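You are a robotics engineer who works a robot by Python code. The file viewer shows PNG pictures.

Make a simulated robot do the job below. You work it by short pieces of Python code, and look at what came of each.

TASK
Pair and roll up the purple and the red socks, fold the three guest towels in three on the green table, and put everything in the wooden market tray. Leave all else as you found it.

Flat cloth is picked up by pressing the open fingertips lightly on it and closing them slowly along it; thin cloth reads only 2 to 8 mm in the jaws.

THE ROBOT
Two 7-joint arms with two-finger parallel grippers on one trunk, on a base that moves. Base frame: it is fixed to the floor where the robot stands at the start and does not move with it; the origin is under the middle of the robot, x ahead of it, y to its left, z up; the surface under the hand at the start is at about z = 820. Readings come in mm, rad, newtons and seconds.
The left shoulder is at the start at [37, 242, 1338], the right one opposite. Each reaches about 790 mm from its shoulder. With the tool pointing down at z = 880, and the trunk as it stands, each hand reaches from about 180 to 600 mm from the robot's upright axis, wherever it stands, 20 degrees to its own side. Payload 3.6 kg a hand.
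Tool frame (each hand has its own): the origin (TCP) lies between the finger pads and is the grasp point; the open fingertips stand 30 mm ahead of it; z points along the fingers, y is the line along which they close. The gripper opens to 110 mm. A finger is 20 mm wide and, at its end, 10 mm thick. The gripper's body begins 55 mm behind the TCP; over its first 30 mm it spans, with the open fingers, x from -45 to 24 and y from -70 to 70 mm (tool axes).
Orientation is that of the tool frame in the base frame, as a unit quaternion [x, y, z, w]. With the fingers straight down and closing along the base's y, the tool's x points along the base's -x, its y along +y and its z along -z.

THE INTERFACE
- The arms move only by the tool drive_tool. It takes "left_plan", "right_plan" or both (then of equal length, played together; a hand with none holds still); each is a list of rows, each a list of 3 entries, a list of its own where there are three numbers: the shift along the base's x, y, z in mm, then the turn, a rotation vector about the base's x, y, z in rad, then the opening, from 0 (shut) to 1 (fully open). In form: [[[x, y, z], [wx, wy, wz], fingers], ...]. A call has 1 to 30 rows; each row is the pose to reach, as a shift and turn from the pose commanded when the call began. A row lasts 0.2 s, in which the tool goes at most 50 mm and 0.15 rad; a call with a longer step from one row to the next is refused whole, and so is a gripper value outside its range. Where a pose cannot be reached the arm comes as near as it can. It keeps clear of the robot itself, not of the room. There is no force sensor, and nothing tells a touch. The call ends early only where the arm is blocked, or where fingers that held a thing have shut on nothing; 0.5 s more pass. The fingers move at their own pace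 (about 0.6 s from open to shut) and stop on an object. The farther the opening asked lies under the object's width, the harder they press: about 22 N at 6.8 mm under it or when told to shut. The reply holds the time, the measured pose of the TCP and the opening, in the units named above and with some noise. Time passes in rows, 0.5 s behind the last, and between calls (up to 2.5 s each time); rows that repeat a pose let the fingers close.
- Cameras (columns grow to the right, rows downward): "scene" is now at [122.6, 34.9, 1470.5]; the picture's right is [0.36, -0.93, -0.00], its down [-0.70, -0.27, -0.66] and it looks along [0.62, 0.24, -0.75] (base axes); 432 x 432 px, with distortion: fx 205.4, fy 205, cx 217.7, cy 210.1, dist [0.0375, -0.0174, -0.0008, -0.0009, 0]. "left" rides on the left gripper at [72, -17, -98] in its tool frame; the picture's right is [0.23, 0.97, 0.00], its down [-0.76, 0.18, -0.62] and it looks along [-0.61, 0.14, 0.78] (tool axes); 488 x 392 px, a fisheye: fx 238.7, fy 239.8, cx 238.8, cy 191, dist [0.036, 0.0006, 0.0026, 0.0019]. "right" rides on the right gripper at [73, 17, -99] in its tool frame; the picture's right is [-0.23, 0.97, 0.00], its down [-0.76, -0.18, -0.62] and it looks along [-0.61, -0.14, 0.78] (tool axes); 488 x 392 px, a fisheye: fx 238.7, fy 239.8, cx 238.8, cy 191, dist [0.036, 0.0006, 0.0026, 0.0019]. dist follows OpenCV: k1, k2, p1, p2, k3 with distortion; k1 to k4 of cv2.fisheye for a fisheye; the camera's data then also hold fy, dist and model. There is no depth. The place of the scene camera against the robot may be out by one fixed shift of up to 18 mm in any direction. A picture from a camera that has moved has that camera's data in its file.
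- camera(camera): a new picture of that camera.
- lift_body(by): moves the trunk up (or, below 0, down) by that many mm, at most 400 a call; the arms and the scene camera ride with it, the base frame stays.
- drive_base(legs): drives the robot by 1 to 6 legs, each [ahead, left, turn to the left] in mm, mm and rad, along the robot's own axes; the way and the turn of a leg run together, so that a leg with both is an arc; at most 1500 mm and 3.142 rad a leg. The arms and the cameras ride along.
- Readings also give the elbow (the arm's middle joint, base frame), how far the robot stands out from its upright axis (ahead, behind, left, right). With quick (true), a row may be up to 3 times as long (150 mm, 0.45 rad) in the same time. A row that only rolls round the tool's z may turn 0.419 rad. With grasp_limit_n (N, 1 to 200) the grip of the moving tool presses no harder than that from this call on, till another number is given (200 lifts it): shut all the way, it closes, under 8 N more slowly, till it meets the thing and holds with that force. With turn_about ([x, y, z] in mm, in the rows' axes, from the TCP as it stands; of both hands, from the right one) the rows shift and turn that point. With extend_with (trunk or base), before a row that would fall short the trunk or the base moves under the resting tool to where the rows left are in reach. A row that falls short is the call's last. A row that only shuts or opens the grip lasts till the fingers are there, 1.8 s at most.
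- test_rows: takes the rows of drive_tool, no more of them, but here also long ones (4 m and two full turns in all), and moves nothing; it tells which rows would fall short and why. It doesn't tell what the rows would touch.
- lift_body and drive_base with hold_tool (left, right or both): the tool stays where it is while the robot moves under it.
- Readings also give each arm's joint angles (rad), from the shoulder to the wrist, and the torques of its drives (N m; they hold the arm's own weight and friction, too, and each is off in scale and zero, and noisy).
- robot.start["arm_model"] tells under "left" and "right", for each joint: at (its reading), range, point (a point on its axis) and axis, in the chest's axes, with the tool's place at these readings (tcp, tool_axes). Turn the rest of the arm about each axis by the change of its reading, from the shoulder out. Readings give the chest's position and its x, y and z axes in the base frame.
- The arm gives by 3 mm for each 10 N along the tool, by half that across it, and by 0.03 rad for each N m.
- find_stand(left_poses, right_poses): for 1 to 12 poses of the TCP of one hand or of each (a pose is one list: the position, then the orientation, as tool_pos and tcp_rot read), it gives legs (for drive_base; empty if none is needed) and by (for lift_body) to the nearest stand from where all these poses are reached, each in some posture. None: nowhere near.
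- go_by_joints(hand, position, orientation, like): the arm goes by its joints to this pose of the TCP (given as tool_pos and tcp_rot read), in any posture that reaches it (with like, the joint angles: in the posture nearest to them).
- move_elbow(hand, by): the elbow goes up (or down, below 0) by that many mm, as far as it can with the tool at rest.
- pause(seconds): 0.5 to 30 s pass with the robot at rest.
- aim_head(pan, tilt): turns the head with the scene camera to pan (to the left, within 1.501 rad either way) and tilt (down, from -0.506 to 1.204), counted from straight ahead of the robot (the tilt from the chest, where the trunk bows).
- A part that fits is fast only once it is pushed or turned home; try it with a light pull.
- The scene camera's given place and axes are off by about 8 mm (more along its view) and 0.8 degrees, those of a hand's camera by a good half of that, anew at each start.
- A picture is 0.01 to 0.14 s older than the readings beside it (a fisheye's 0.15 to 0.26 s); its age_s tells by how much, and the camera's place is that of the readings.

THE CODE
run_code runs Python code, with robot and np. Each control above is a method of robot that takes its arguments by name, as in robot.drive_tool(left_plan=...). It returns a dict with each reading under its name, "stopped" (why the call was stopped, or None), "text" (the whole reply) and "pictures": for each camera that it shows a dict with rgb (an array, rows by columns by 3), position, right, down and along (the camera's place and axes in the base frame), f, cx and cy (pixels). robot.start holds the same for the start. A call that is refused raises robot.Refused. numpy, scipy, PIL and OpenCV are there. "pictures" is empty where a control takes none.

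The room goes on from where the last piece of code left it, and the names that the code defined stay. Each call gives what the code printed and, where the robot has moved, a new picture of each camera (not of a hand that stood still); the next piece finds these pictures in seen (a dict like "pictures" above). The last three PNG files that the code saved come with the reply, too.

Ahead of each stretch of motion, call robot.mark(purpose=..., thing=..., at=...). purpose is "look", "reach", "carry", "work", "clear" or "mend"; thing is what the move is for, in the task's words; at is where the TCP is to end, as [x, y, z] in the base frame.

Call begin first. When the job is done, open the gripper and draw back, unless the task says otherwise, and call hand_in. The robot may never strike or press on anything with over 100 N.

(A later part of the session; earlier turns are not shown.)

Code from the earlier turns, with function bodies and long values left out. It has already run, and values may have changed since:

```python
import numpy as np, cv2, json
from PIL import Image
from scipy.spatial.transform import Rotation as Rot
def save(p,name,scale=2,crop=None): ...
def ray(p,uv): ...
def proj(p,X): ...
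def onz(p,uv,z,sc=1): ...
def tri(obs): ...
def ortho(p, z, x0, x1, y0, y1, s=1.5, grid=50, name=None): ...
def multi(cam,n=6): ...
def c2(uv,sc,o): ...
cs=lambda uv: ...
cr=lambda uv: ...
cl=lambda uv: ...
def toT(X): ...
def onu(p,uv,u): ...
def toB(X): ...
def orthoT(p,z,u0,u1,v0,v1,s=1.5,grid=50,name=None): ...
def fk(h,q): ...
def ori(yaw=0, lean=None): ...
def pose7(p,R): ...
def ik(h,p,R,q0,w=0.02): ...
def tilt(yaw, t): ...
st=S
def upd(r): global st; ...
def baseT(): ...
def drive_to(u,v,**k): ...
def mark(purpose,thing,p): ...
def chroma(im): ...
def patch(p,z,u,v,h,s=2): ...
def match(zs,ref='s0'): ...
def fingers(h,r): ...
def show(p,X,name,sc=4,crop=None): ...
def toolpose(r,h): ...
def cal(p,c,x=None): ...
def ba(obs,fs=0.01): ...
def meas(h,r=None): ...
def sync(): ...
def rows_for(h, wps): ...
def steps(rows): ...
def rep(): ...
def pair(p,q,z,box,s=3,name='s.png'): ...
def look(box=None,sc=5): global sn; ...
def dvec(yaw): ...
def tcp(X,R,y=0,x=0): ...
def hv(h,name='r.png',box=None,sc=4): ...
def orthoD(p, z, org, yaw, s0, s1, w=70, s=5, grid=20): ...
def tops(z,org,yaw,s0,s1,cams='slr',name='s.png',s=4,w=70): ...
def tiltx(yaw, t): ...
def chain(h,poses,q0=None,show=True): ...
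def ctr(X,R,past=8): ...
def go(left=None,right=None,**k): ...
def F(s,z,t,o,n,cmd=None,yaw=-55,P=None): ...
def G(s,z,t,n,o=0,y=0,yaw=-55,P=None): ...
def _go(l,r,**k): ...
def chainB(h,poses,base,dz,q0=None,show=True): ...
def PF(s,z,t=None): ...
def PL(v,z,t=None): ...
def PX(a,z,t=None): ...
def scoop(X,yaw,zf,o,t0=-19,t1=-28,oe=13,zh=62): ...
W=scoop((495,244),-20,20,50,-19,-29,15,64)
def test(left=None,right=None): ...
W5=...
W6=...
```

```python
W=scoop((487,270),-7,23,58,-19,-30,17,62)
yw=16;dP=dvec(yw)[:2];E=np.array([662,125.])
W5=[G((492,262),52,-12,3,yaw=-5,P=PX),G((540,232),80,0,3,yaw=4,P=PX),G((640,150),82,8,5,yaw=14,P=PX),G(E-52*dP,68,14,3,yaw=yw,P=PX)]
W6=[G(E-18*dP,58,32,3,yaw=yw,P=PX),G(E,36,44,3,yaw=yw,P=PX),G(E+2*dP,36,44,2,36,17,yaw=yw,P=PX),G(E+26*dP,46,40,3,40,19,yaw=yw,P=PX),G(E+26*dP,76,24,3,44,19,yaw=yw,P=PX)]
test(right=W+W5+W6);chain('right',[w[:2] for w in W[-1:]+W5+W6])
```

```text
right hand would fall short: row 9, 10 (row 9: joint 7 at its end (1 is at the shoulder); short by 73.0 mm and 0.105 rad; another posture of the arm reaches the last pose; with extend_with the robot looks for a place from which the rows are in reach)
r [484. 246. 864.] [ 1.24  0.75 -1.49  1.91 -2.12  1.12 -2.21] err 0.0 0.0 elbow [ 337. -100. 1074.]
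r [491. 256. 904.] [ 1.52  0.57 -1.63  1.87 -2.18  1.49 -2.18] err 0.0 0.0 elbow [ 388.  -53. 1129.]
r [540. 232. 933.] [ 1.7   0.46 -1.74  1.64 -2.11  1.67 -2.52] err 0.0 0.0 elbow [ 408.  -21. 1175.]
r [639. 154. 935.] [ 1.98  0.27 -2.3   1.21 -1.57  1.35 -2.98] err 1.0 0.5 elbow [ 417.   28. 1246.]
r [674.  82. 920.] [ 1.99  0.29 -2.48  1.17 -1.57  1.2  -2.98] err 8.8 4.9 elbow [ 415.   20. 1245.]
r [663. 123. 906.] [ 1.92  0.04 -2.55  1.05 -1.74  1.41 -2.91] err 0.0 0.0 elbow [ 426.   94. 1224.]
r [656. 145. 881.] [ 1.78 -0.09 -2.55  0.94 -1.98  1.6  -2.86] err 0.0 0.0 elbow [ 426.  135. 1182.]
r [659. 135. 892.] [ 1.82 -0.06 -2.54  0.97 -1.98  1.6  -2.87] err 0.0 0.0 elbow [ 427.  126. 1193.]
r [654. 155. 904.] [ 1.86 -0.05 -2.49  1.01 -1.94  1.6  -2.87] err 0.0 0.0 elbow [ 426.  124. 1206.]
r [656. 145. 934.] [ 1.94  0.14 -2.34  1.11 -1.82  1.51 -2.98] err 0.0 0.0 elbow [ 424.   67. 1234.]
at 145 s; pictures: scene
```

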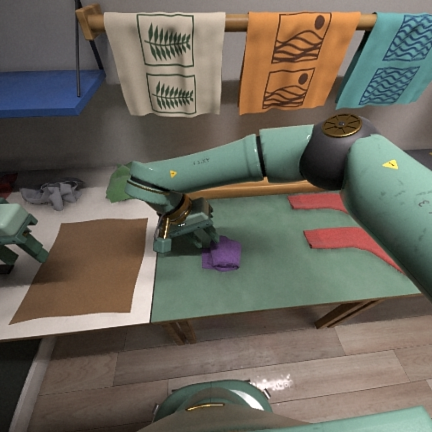

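```python
rep()
def GL(X,z,t,n,o=0,y=0,yaw=0,ln=0):
    R=Rot.from_rotvec(-np.radians(ln)*dvec(yaw)).as_matrix()@tilt(yaw,t);return (tcp(PX(X,z),R,y),R,o,n)
print(GL((600,100),30,0,1,ln=15)[1][:,2].round(2))
for yw,ln,E in((-3,0,(660,100.)),(-3,10,(662,110.))):
    dP=dvec(yw)[:2];E=np.array(E)
    W5=[GL((492,260),52,-12,3,yaw=-6),GL((545,215),82,0,3,yaw=-5,ln=ln*.3),GL((645,110),82,10,5,yaw=yw,ln=ln),GL(E-52*dP,68,16,3,yaw=yw,ln=ln)]
    W6=[GL(E-18*dP,58,32,3,yaw=yw,ln=ln),GL(E,36,44,3,yaw=yw,ln=ln),GL(E+2*dP,36,44,2,36,17,yaw=yw,ln=ln),GL(E+26*dP,46,40,3,40,19,yaw=yw,ln=ln),GL(E+26*dP,76,24,3,44,19,yaw=yw,ln=ln)]
    test(right=W+W5+W6);chain('right',[w[:2] for w in W5+W6])
```

```text
left at [439.6 650.6 999.7] err [-0.4  0.6 -0.3] [-0.   0.  -0.1] open 45.0 q [ 2.23  1.19 -2.15  2.17  2.17 -1.68  1.41] elb [ 242.  854. 1239.]
right at [492.6 322.2 926.4] err [-0.2  0.1  0.1] [ 0.  -0.1 -0.2] open 39.0 q [ 1.76 -0.07 -1.92  1.36 -2.19  2.08 -2.36] elb [ 425.  140. 1190.]
[ 0.26  0.   -0.97]
right hand would fall short: row 11 (row 11: joint 3, 7 at its end (1 is at the shoulder); short by 5.0 mm and 0.035 rad; another posture of the arm reaches the last pose; with extend_with the robot looks for a place from which the rows are in reach)
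r [491. 254. 904.] [ 1.48  0.58 -1.59  1.87 -2.22  1.53 -2.18] err 0.0 0.0 elbow [ 385.  -55. 1120.]
r [545. 215. 935.] [ 1.66  0.5  -1.68  1.64 -2.16  1.72 -2.43] err 0.0 0.0 elbow [ 403.  -34. 1166.]
r [645. 115. 935.] [ 1.72  0.42 -1.82  1.13 -2.14  1.78 -2.92] err 0.0 0.0 elbow [ 412.  -11. 1181.]
r [658.  56. 920.] [ 1.78  0.41 -2.05  1.03 -2.01  1.66 -2.98] err 0.0 0.0 elbow [ 412.  -10. 1192.]
r [660.  98. 906.] [ 1.74  0.13 -2.2   0.83 -2.11  1.82 -2.96] err 0.0 0.0 elbow [ 428.   73. 1176.]
r [661. 121. 881.] [ 1.65 -0.13 -2.55  0.56 -1.93  1.82 -2.98] err 3.4 1.3 elbow [ 420.  146. 1141.]
r [661. 111. 892.] [ 1.69 -0.1  -2.55  0.62 -1.93  1.82 -2.98] err 1.9 0.8 elbow [ 424.  137. 1154.]
r [662. 131. 904.] [ 1.73 -0.11 -2.55  0.63 -1.84  1.81 -2.98] err 1.5 0.6 elbow [ 424.  142. 1167.]
r [661. 121. 934.] [ 1.88  0.11 -2.36  0.9  -1.75  1.65 -2.91] err 0.0 0.0 elbow [ 427.   75. 1217.]
every row is in reach
r [491. 254. 904.] [ 1.48  0.58 -1.59  1.87 -2.22  1.53 -2.18] err 0.0 0.0 elbow [ 385.  -55. 1120.]
r [543. 215. 935.] [ 1.66  0.52 -1.69  1.7  -2.21  1.7  -2.37] err 0.0 0.0 elbow [ 401.  -38. 1166.]
r [640. 115. 934.] [ 1.72  0.52 -1.8   1.37 -2.27  1.65 -2.68] err 0.0 0.0 elbow [ 400.  -40. 1181.]
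r [655.  67. 919.] [ 1.72  0.53 -1.87  1.27 -2.3   1.65 -2.75] err 0.0 0.0 elbow [ 399.  -42. 1177.]
r [657. 108. 906.] [ 1.71  0.24 -2.03  1.07 -2.4   1.83 -2.72] err 0.0 0.0 elbow [ 425.   42. 1172.]
r [659. 131. 880.] [ 1.61 -0.01 -2.17  0.74 -2.45  1.93 -2.8 ] err 0.0 0.0 elbow [ 424.  119. 1136.]
r [657. 121. 892.] [ 1.65  0.04 -2.17  0.84 -2.45  1.95 -2.78] err 0.0 0.0 elbow [ 426.  102. 1149.]
r [658. 141. 904.] [ 1.68  0.05 -2.12  0.87 -2.42  1.94 -2.77] err 0.0 0.0 elbow [ 428.  101. 1160.]
r [657. 131. 934.] [ 1.75  0.29 -1.93  1.15 -2.36  1.82 -2.72] err 0.0 0.0 elbow [ 422.   26. 1186.]
at 145 s; pictures: scene
```

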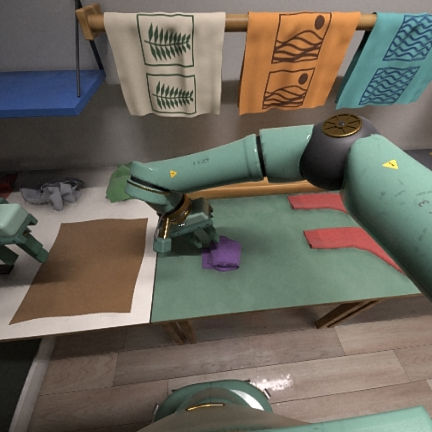

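```python
yw,ln,E=-3,10,np.array([657,114.]);dP=dvec(yw)[:2]
mark('work','purple socks',GL(E,36,44,3,yaw=yw,ln=ln)[0])
go(right=W);_=hv('right','l.png')
W5=[GL((492,260),52,-12,3,yaw=-6),GL((545,215),82,0,4,yaw=-5,ln=ln*.3),GL((642,125),82,10,6,yaw=yw,ln=ln),GL(E-52*dP,68,16,4,yaw=yw,ln=ln)]
print(st['right_opening'])
if st['right_opening']>5:
    go(right=W5);_=hv('right','r.png');look((150,150,330,300))
```

```text
left at [439.5 650.2 999.9] err [-0.5  0.2 -0.1] [-0.   0.  -0.1] open 45.0 q [ 2.23  1.19 -2.15  2.17  2.17 -1.67  1.41] elb [ 242.  855. 1240.]
right at [483.7 245.6 864.8] err [-0.3 -0.2  1.1] [-0.   0.2 -0. ] open 12.9 q [ 1.19  0.74 -1.42  1.91 -2.15  1.17 -2.24] elb [ 333. -100. 1064.]
12.9
left at [439.8 650.3 999.7] err [-0.2  0.3 -0.3] [-0.   0.  -0.1] open 45.0 q [ 2.23  1.19 -2.15  2.17  2.17 -1.68  1.41] elb [ 242.  854. 1239.]
right at [649.4  70.7 919.7] err [-0.3  0.1  0.3] [-0.   0.1 -0. ] open 11.8 q [ 1.72  0.54 -1.86  1.3  -2.32  1.67 -2.74] elb [ 398.  -45. 1177.]
at 155 s; pictures: scene, right, l.png, r.png, s.png
```

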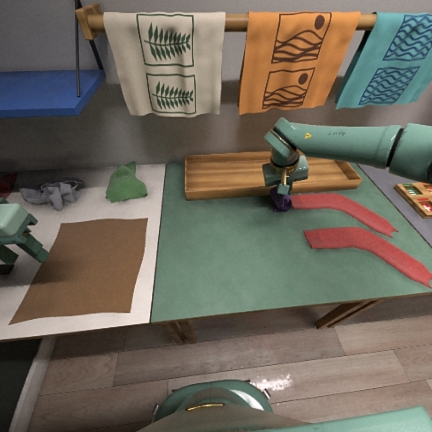

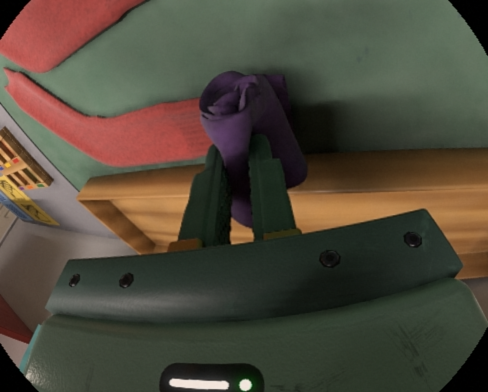

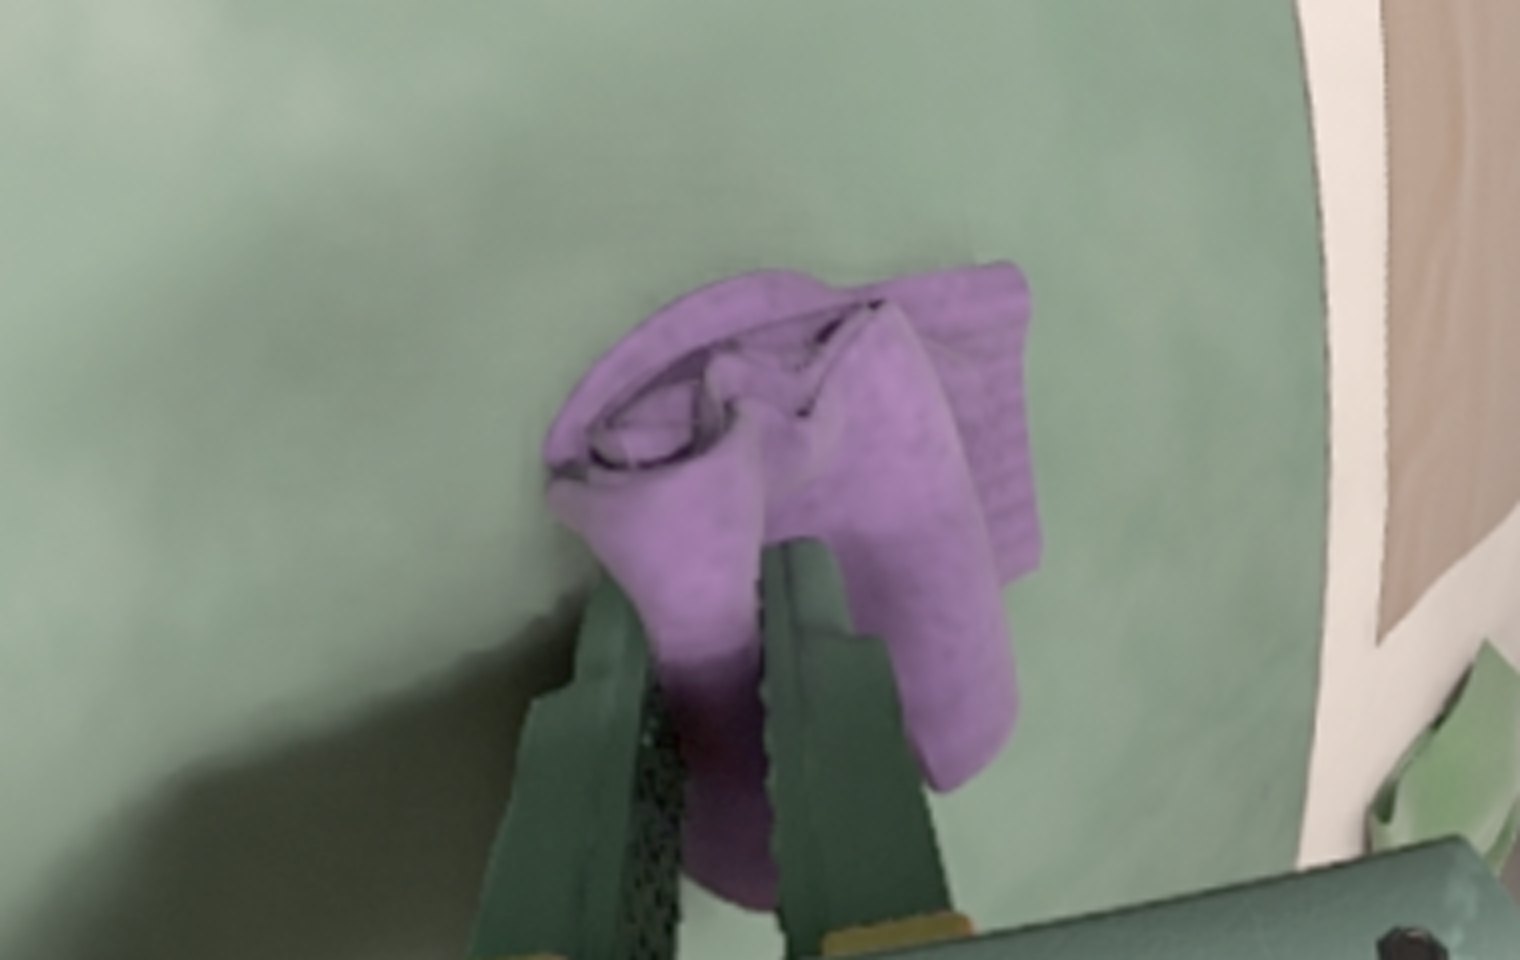

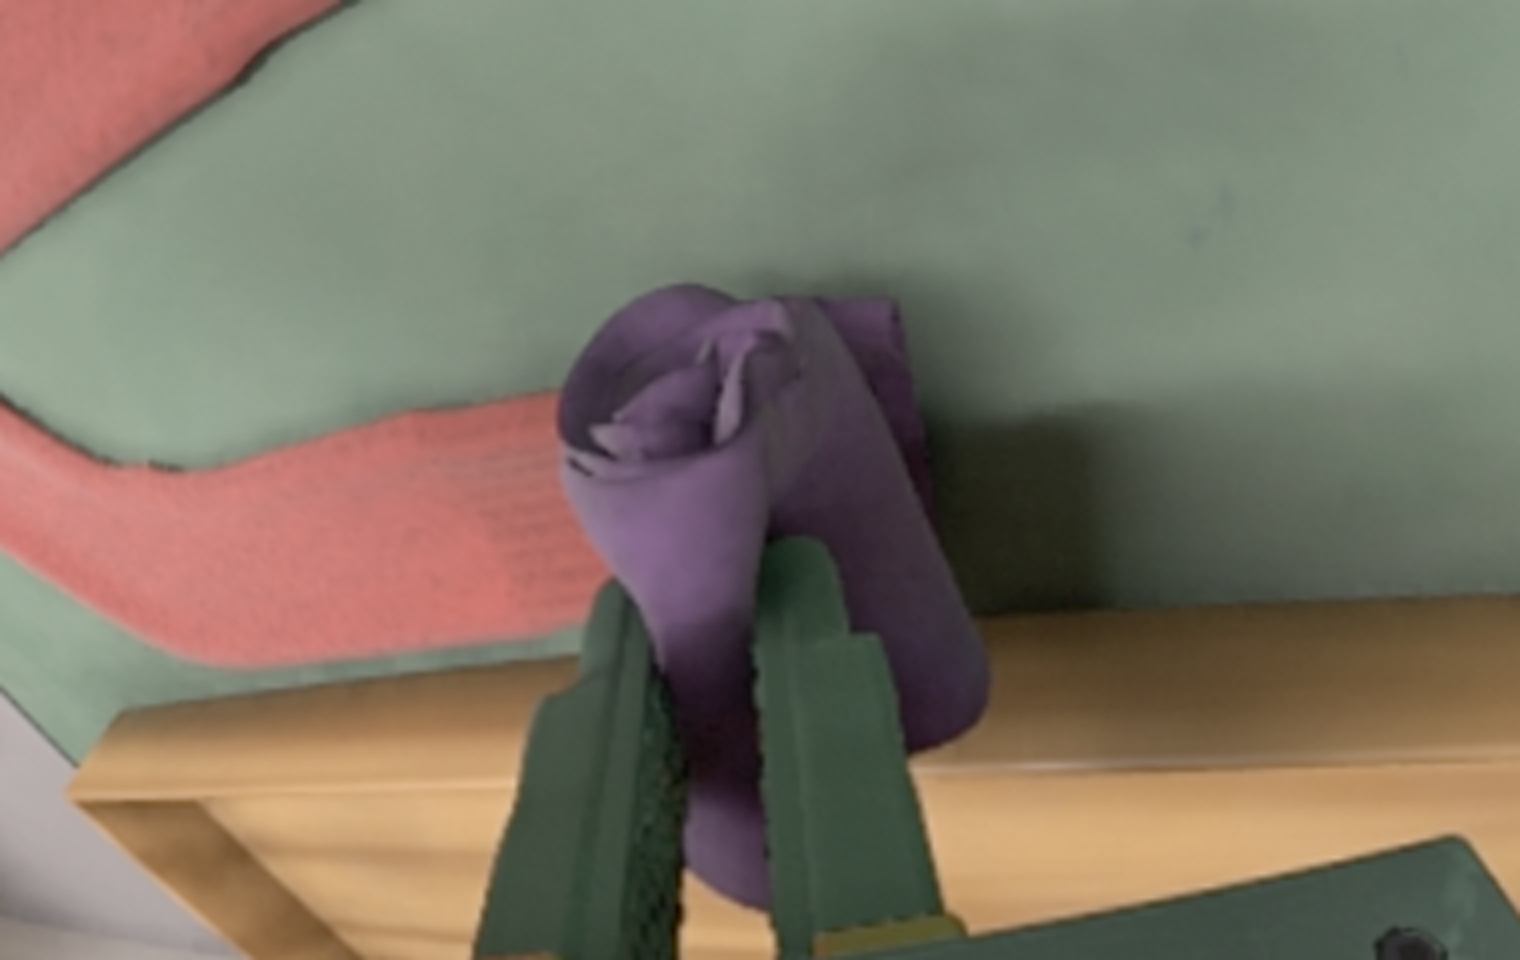

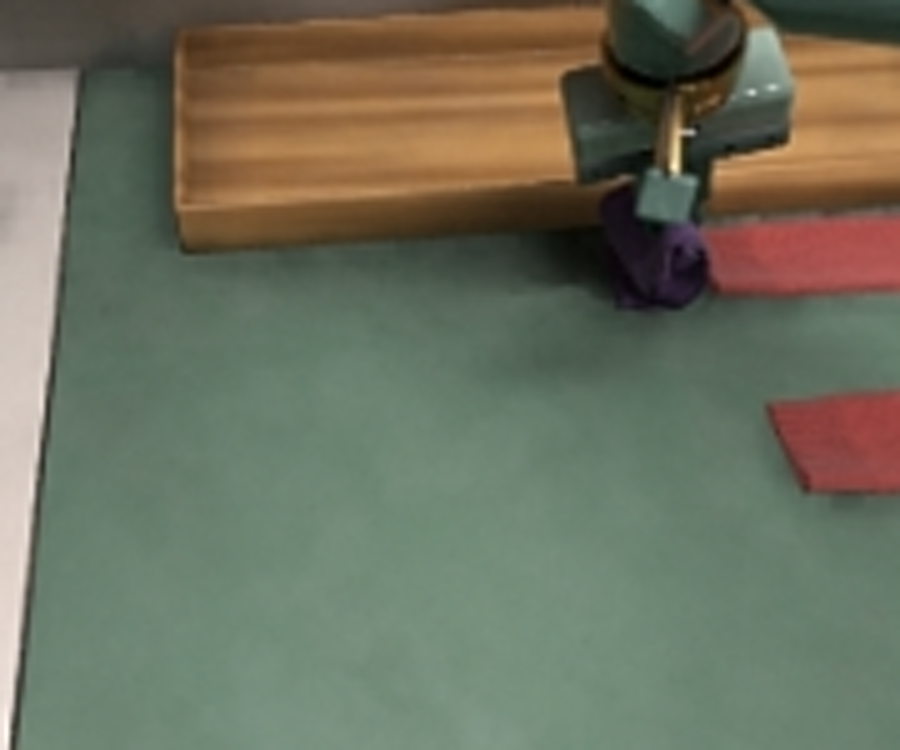

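```python
W6=[GL(E-24*dP,52,30,3,yaw=yw,ln=ln),GL(E,34,44,3,yaw=yw,ln=ln),GL(E+2*dP,34,44,2,38,18,yaw=yw,ln=ln),GL(E+28*dP,44,40,3,42,20,yaw=yw,ln=ln)]
go(right=W6)
mark('clear','purple socks',GL((600,120),130,10,4,45,0,yaw=-10)[0])
go(right=[GL(E+26*dP+[-6,0],80,24,3,45,19,yaw=yw,ln=ln),GL((590,120),125,8,4,45,0,yaw=-10,ln=3)])
p=hv('right','l.png');look((220,150,340,260),8);tops(848,[657,0],0,0,200,'sr',name='r.png',s=5)
```

```text
left at [439.8 650.3 999.7] err [-0.2  0.3 -0.3] [-0.   0.  -0.1] open 45.0 q [ 2.23  1.19 -2.15  2.17  2.17 -1.68  1.41] elb [ 242.  854. 1239.]
right at [652.6 146.  902.1] err [ 0.1 -0.2 -0.2] [-0.1 -0.1 -0.3] open 41.9 q [ 1.7   0.04 -2.16  0.9  -2.37  1.93 -2.73] elb [ 428.  104. 1165.]
left at [439.6 650.2 999.8] err [-0.4  0.2 -0.2] [-0.   0.  -0.1] open 45.0 q [ 2.22  1.19 -2.15  2.17  2.17 -1.67  1.41] elb [ 242.  854. 1240.]
right at [589.  124.8 978.9] err [-0.2  0.4  1.2] [-0.  -0.1 -0. ] open 44.9 q [ 1.83  0.59 -1.8   1.54 -2.16  1.82 -2.59] elb [ 390.  -60. 1211.]
at 160 s; pictures: scene, right, l.png, s.png, r.png
```

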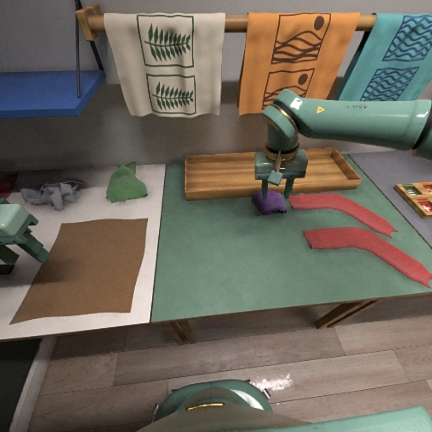

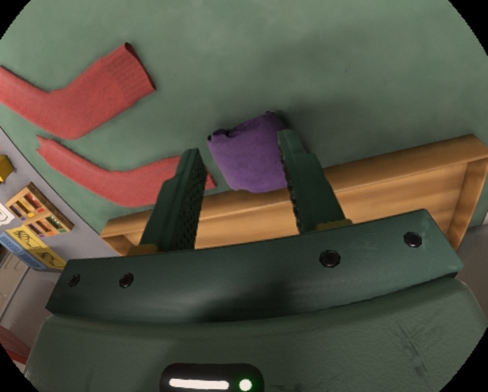

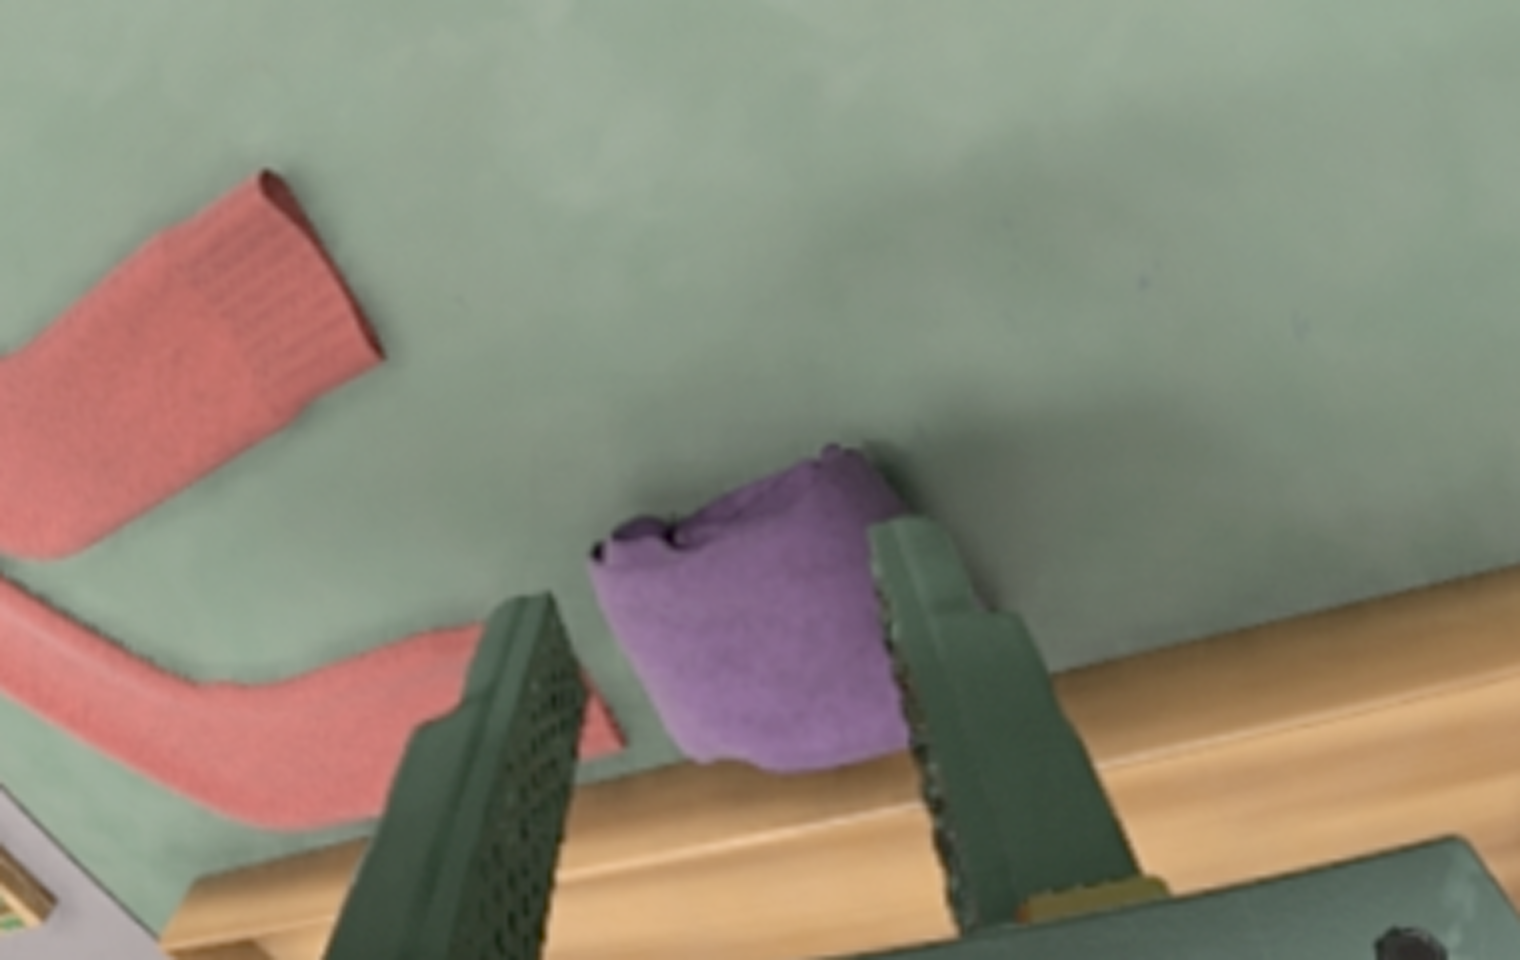

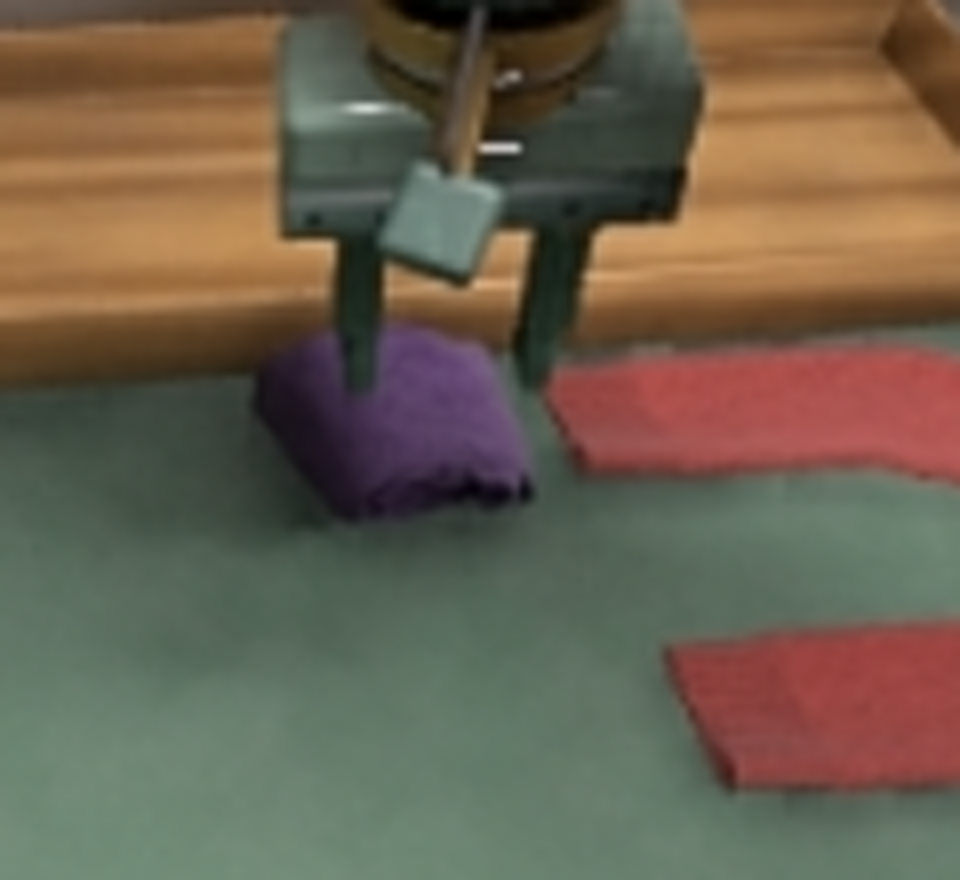

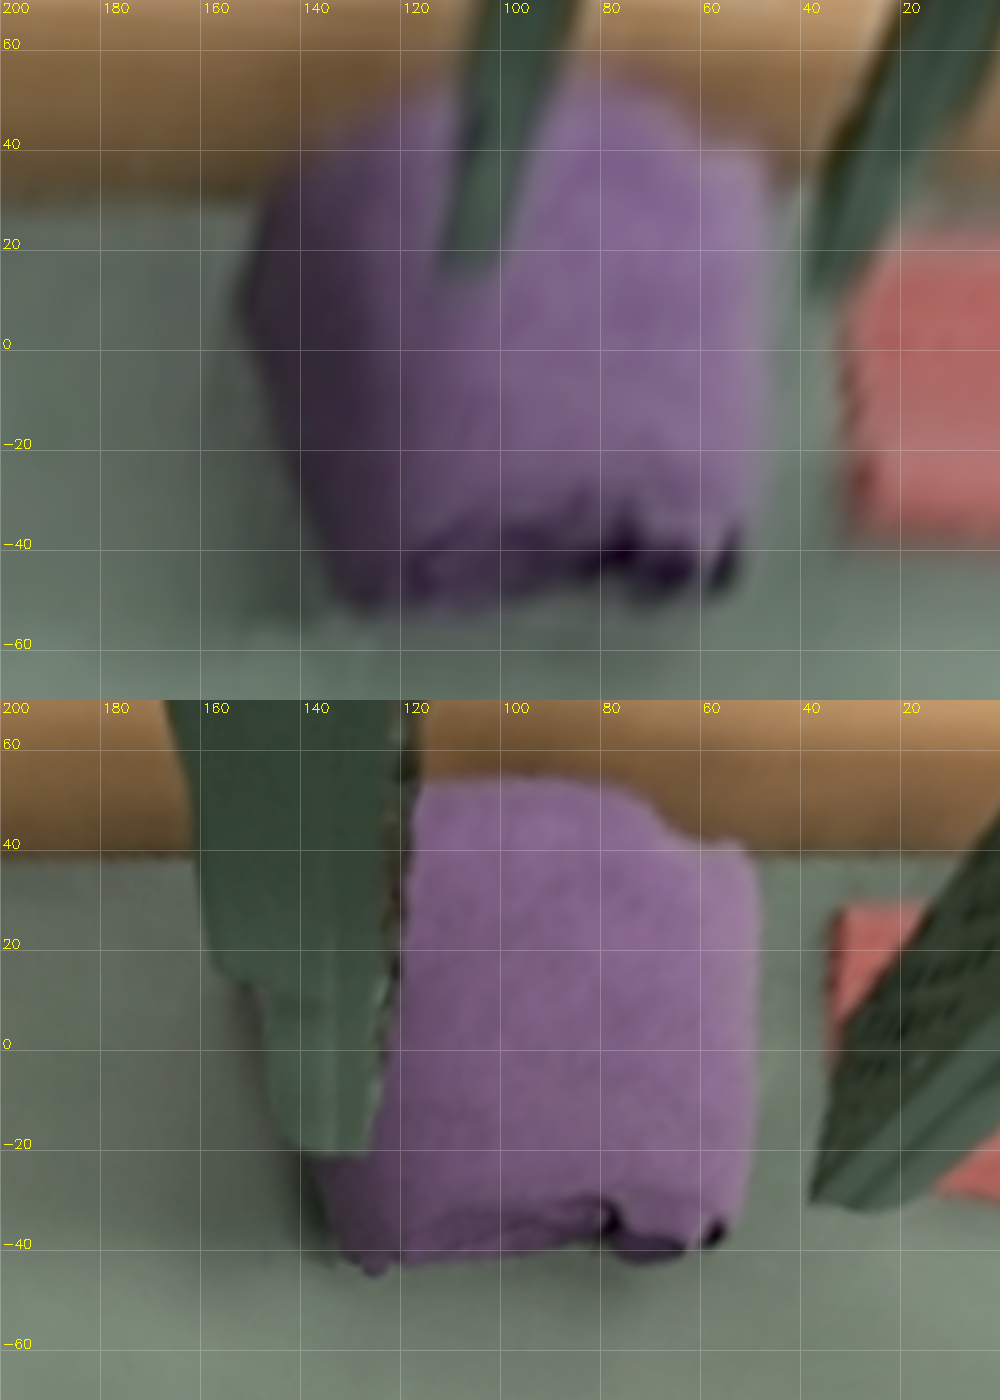

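```python
mark('reach','red socks',[664,-13,852])
drive_to(74,-47);sync();print(baseT());rep()
a=orthoT(cal(multi('scene'),'s'),824,320,740,-320,60,s=2,grid=20);b=orthoT(cal(multi('right',3),'r'),824,320,740,-320,60,s=2,grid=20)
Image.fromarray(np.hstack([a,b])).save('s.png')
```

```text
(array([ 68.4, -46.2]), -0.0021)
left at [466.2 273.7 999.7] err [0. 0. 0.] [0. 0. 0.] open 45.0 q [ 2.22  1.19 -2.15  2.17  2.17 -1.67  1.41] elb [ 269.  477. 1240.]
right at [ 616.2 -252.1  978.2] err [0. 0. 0.] [0. 0. 0.] open 44.9 q [ 1.83  0.59 -1.8   1.54 -2.16  1.82 -2.59] elb [ 417. -436. 1210.]
at 162 s; pictures: scene, right, left, s.png
```

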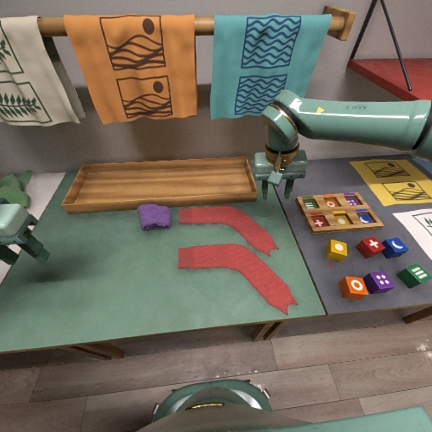

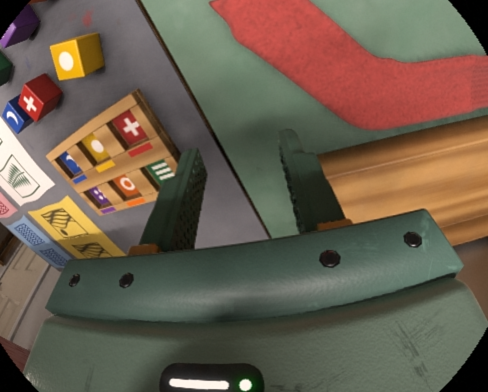

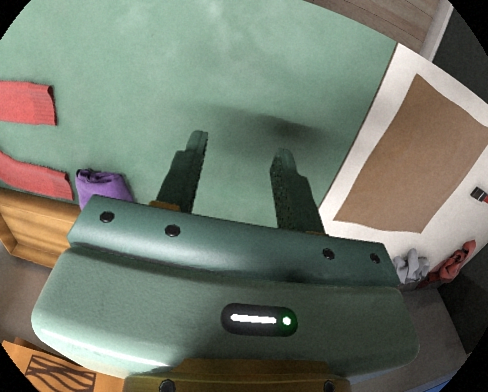

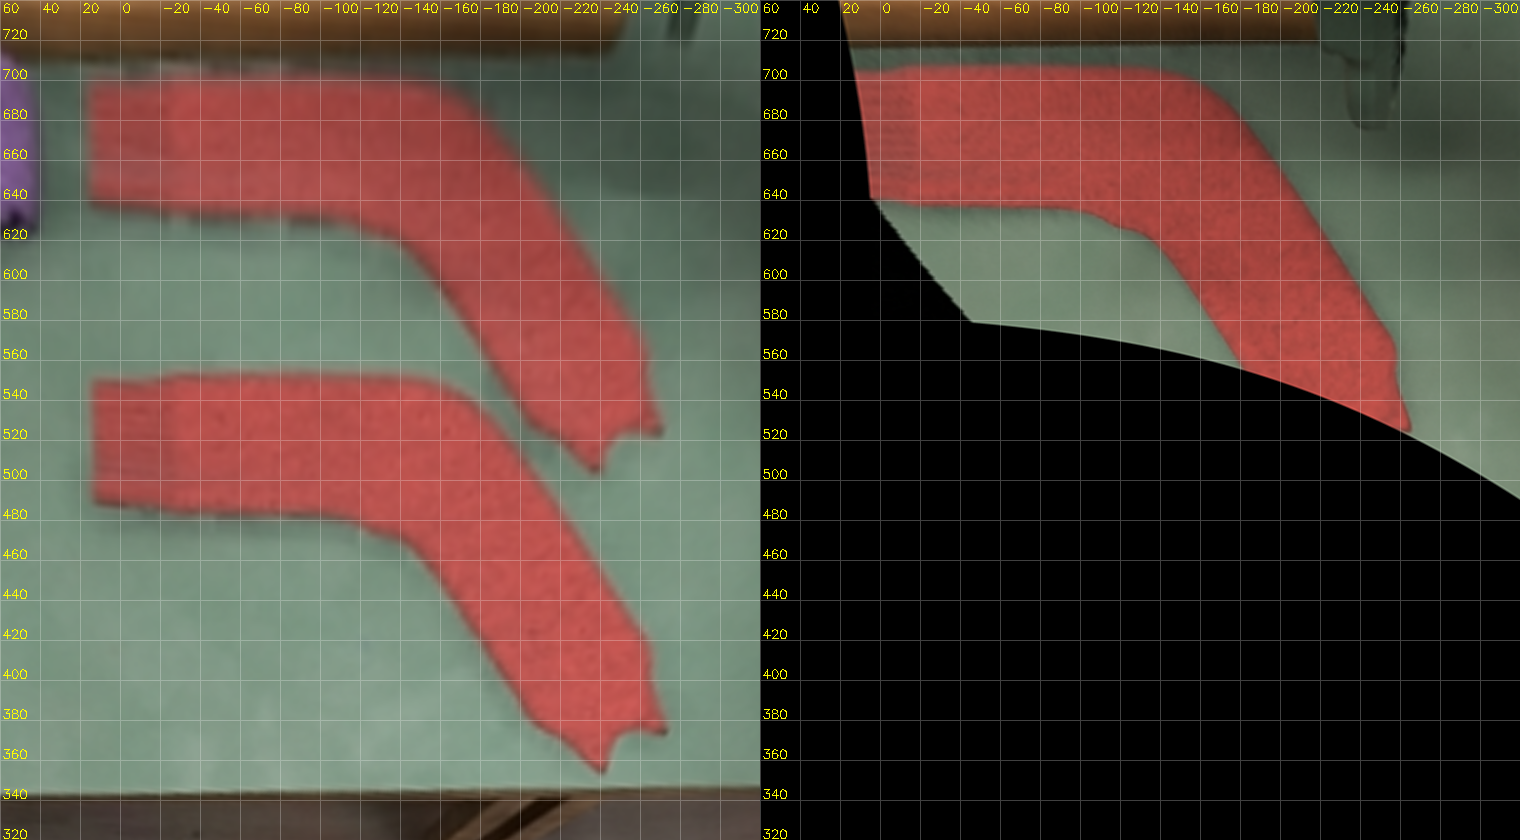

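```python
toe=np.array([366.5,-252.,0]);TT=-1;FAR=np.array([149.5,0,0])
RL=ori(0,[0,-8,0]);print(RL[:,2].round(2))
L=[([600,90,950],ori(0,[0,-4,0]),36,6),(tcp([666,-16,848],RL),RL,34,5)]
Rr=[([580,-238,930],ori(-35),40,6),(tcp(PF(48,28)+FAR,ori(-55)),ori(-55),40,5)]
test(L+[(tcp([666,-33,820],RL),RL,34,5)],Rr)
go(L,Rr)
pl=cal(multi('left',3),'l');pr=cal(multi('right',3),'r')
Image.fromarray(orthoT(pl,823,600,740,-140,60,s=5,grid=20)).save('l.png');Image.fromarray(orthoD(pr,825,toe+FAR,-55,-170,130,s=5,w=130)).save('r.png')
```

```text
[ 0.14  0.   -0.99]
every row is in reach
left at [662.5 -17.2 878. ] err [ 0.6 -1.2  0.3] [0.  0.1 0.1] open 33.0 q [ 1.67  0.05 -1.96  1.02  2.   -1.35  1.37] elb [ 454.  186. 1162.]
right at [ 554.7 -225.1  880.5] err [-0.  -1.5 -0.5] [-0.   0.2  0.2] open 38.9 q [ 1.5   0.68 -1.65  1.74 -2.28  1.67 -1.6 ] elb [ 397. -461. 1128.]
at 166 s; pictures: scene, right, left, l.png, r.png
```

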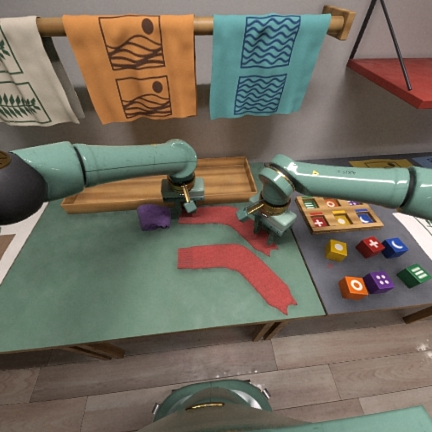

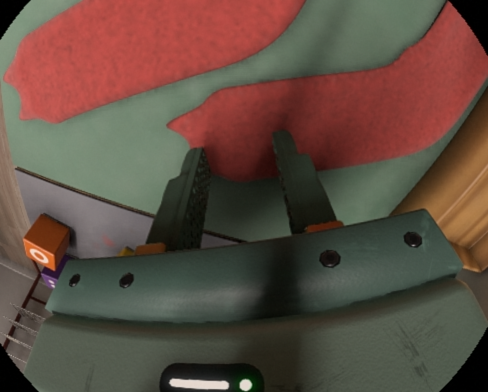

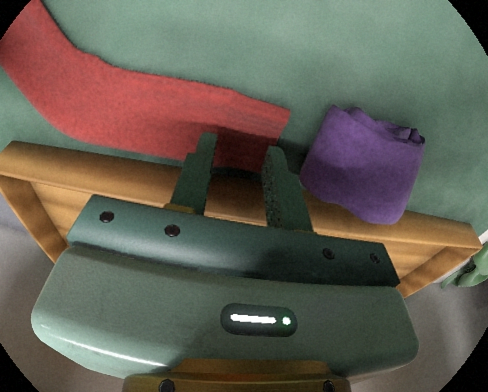

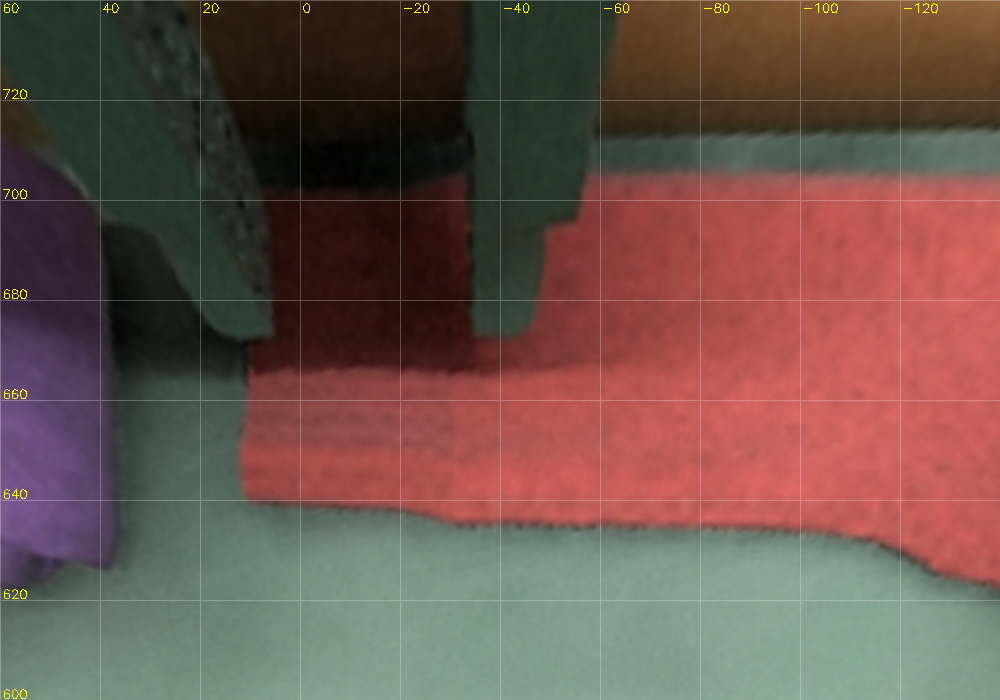

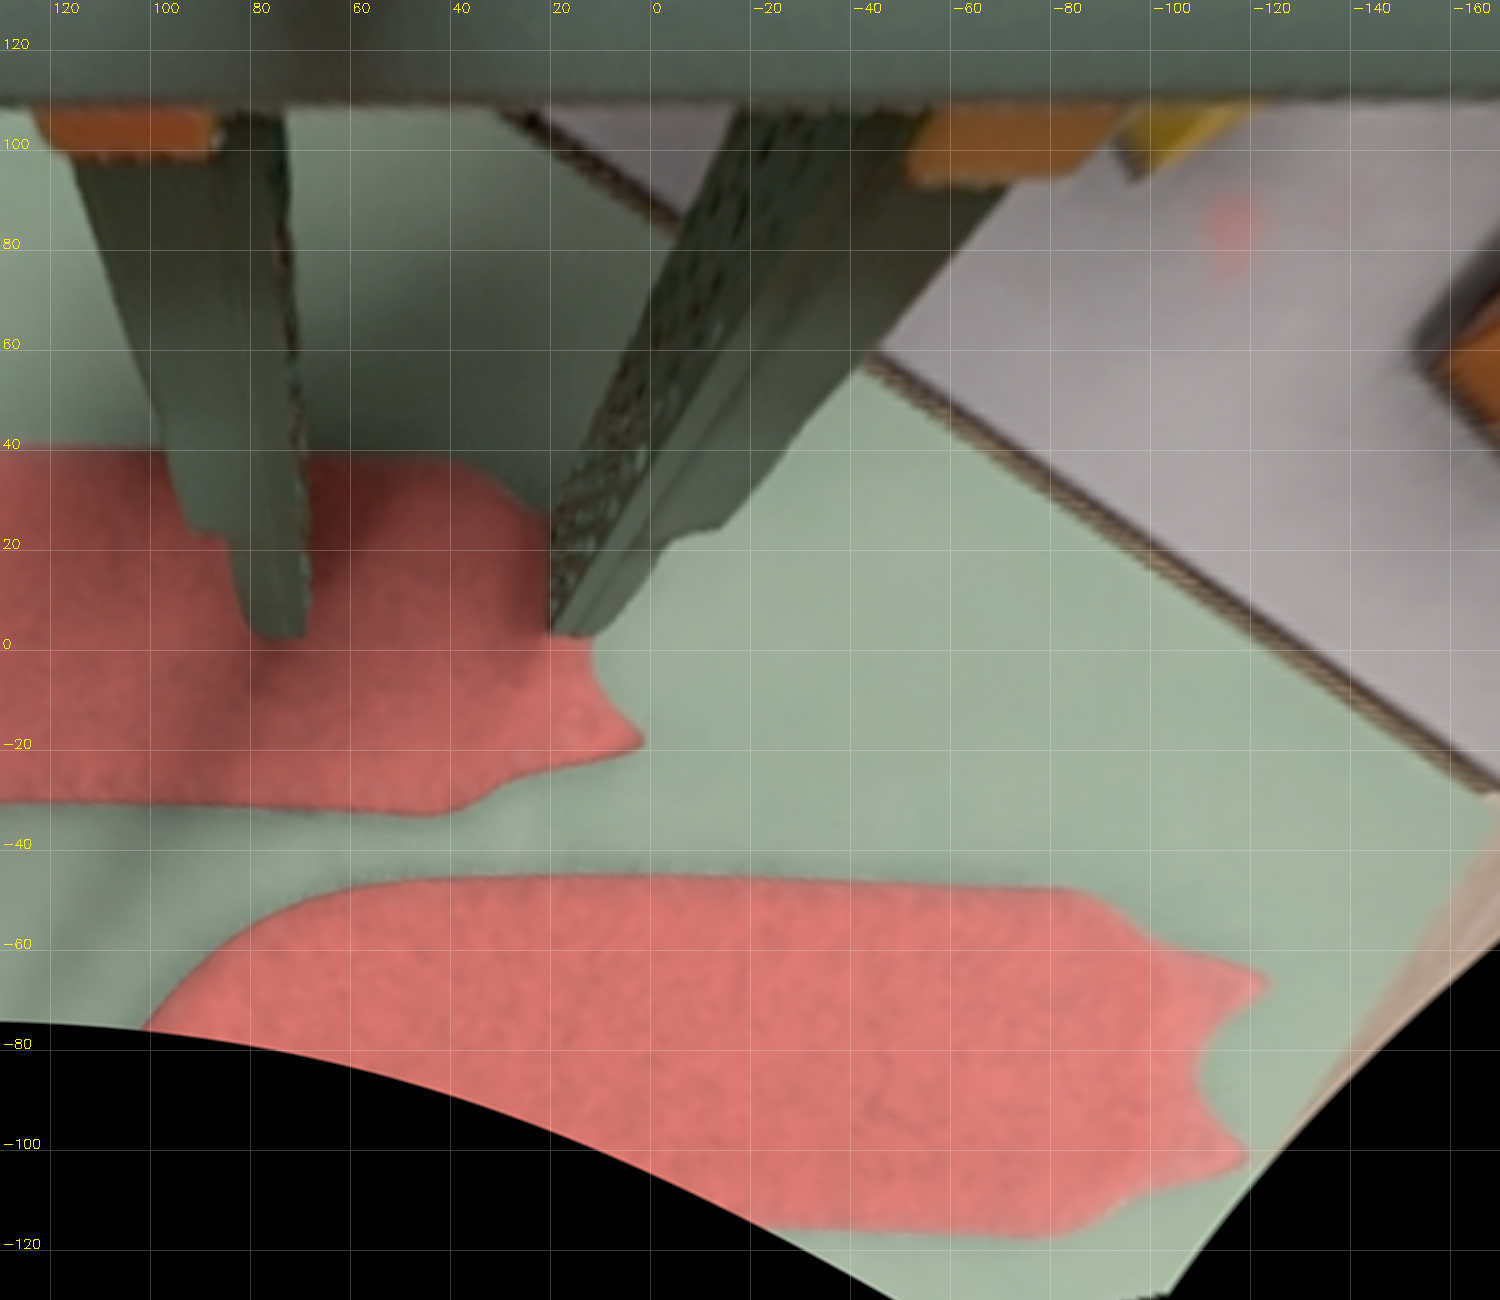

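```python
TT=3
def PFf(s,z,t=None): return PF(s,z)+FAR
def FL(v,z,o,n,cmd=None,u=670,R=None):
    R=RL if R is None else R;return (tcp([u,v,z],R,-o/2),R,o if cmd is None else cmd,n)
go([FL(-34,822,34,4)],[F(68,1.5,0,40,4,P=PFf)])
go([FL(-34,822,18,3),FL(-34,822,5,3),FL(-34,822,4,1,0)],[F(68,1.5,0,22,3,P=PFf),F(68,1.5,0,6,3,P=PFf),F(68,1.5,0,5,1,0,P=PFf)])
```

```text
left at [665.8 -18.1 853.5] err [-0.1 -1.1  1.8] [-0.1  0.2  0.1] open 32.9 q [ 1.62  0.02 -1.99  0.94  1.99 -1.29  1.31] elb [ 451.  175. 1147.]
right at [ 557.1 -227.4  856.9] err [ 0.1 -0.5  2.4] [ 0.1 -0.2  0.3] open 38.9 q [ 1.45  0.67 -1.66  1.7  -2.29  1.61 -1.61] elb [ 396. -459. 1116.]
left at [666.3 -33.  853.9] err [ 0.4 -1.   2.2] [ 0.3  0.  -0.1] open 3.6 q [ 1.61 -0.03 -1.98  0.88  2.   -1.31  1.31] elb [ 450.  158. 1143.]
right at [ 570.8 -218.5  857. ] err [-0.5 -1.6  2.5] [ 0.1 -0.1 -0.4] open 3.3 q [ 1.46  0.62 -1.65  1.62 -2.28  1.62 -1.62] elb [ 404. -446. 1115.]
at 169 s; pictures: scene, right, left
```

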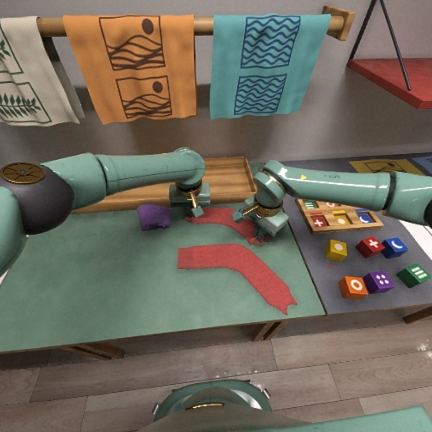

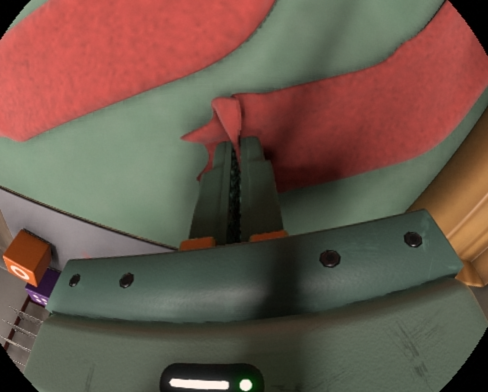

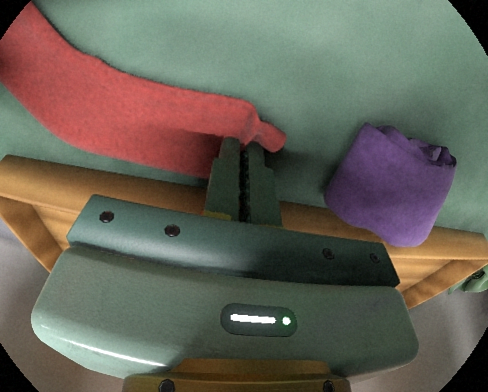

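```python
def PFd(du): return lambda s,z,t=None:PF(s,z)+[du,0,0]
mark('carry','red socks',FL(-34,826,4,1,u=519)[0])
R0=ori(0)
go([FL(-34,872,4,3,0,u=655,R=ori(0,[0,-6,0])),FL(-34,878,4,4,0,u=570,R=ori(0,[0,-2,0])),FL(-34,842,4,4,0,u=516,R=R0)],
   [F(68,52,0,5,3,0,P=PFd(135)),F(68,58,0,5,4,0,P=PFd(50)),F(68,22,0,5,4,0,P=PFd(-4))])
_=hv('left','l.png');_=hv('right','r.png')
```

```text
left at [515.7 -33.3 871.5] err [-0.3 -1.3 -0.5] [ 0.2 -0.   0.1] open 3.6 q [ 1.78  0.15 -2.06  1.62  1.98 -1.29  1.8 ] elb [ 454.  216. 1194.]
right at [ 417.5 -217.8  874.6] err [-0.4 -0.9 -0.4] [ 0.  -0.  -0.4] open 3.3 q [ 1.42  0.83 -1.7   2.27 -2.48  1.73 -1.23] elb [ 364. -498. 1114.]
at 172 s; pictures: scene, right, left, l.png, r.png
```

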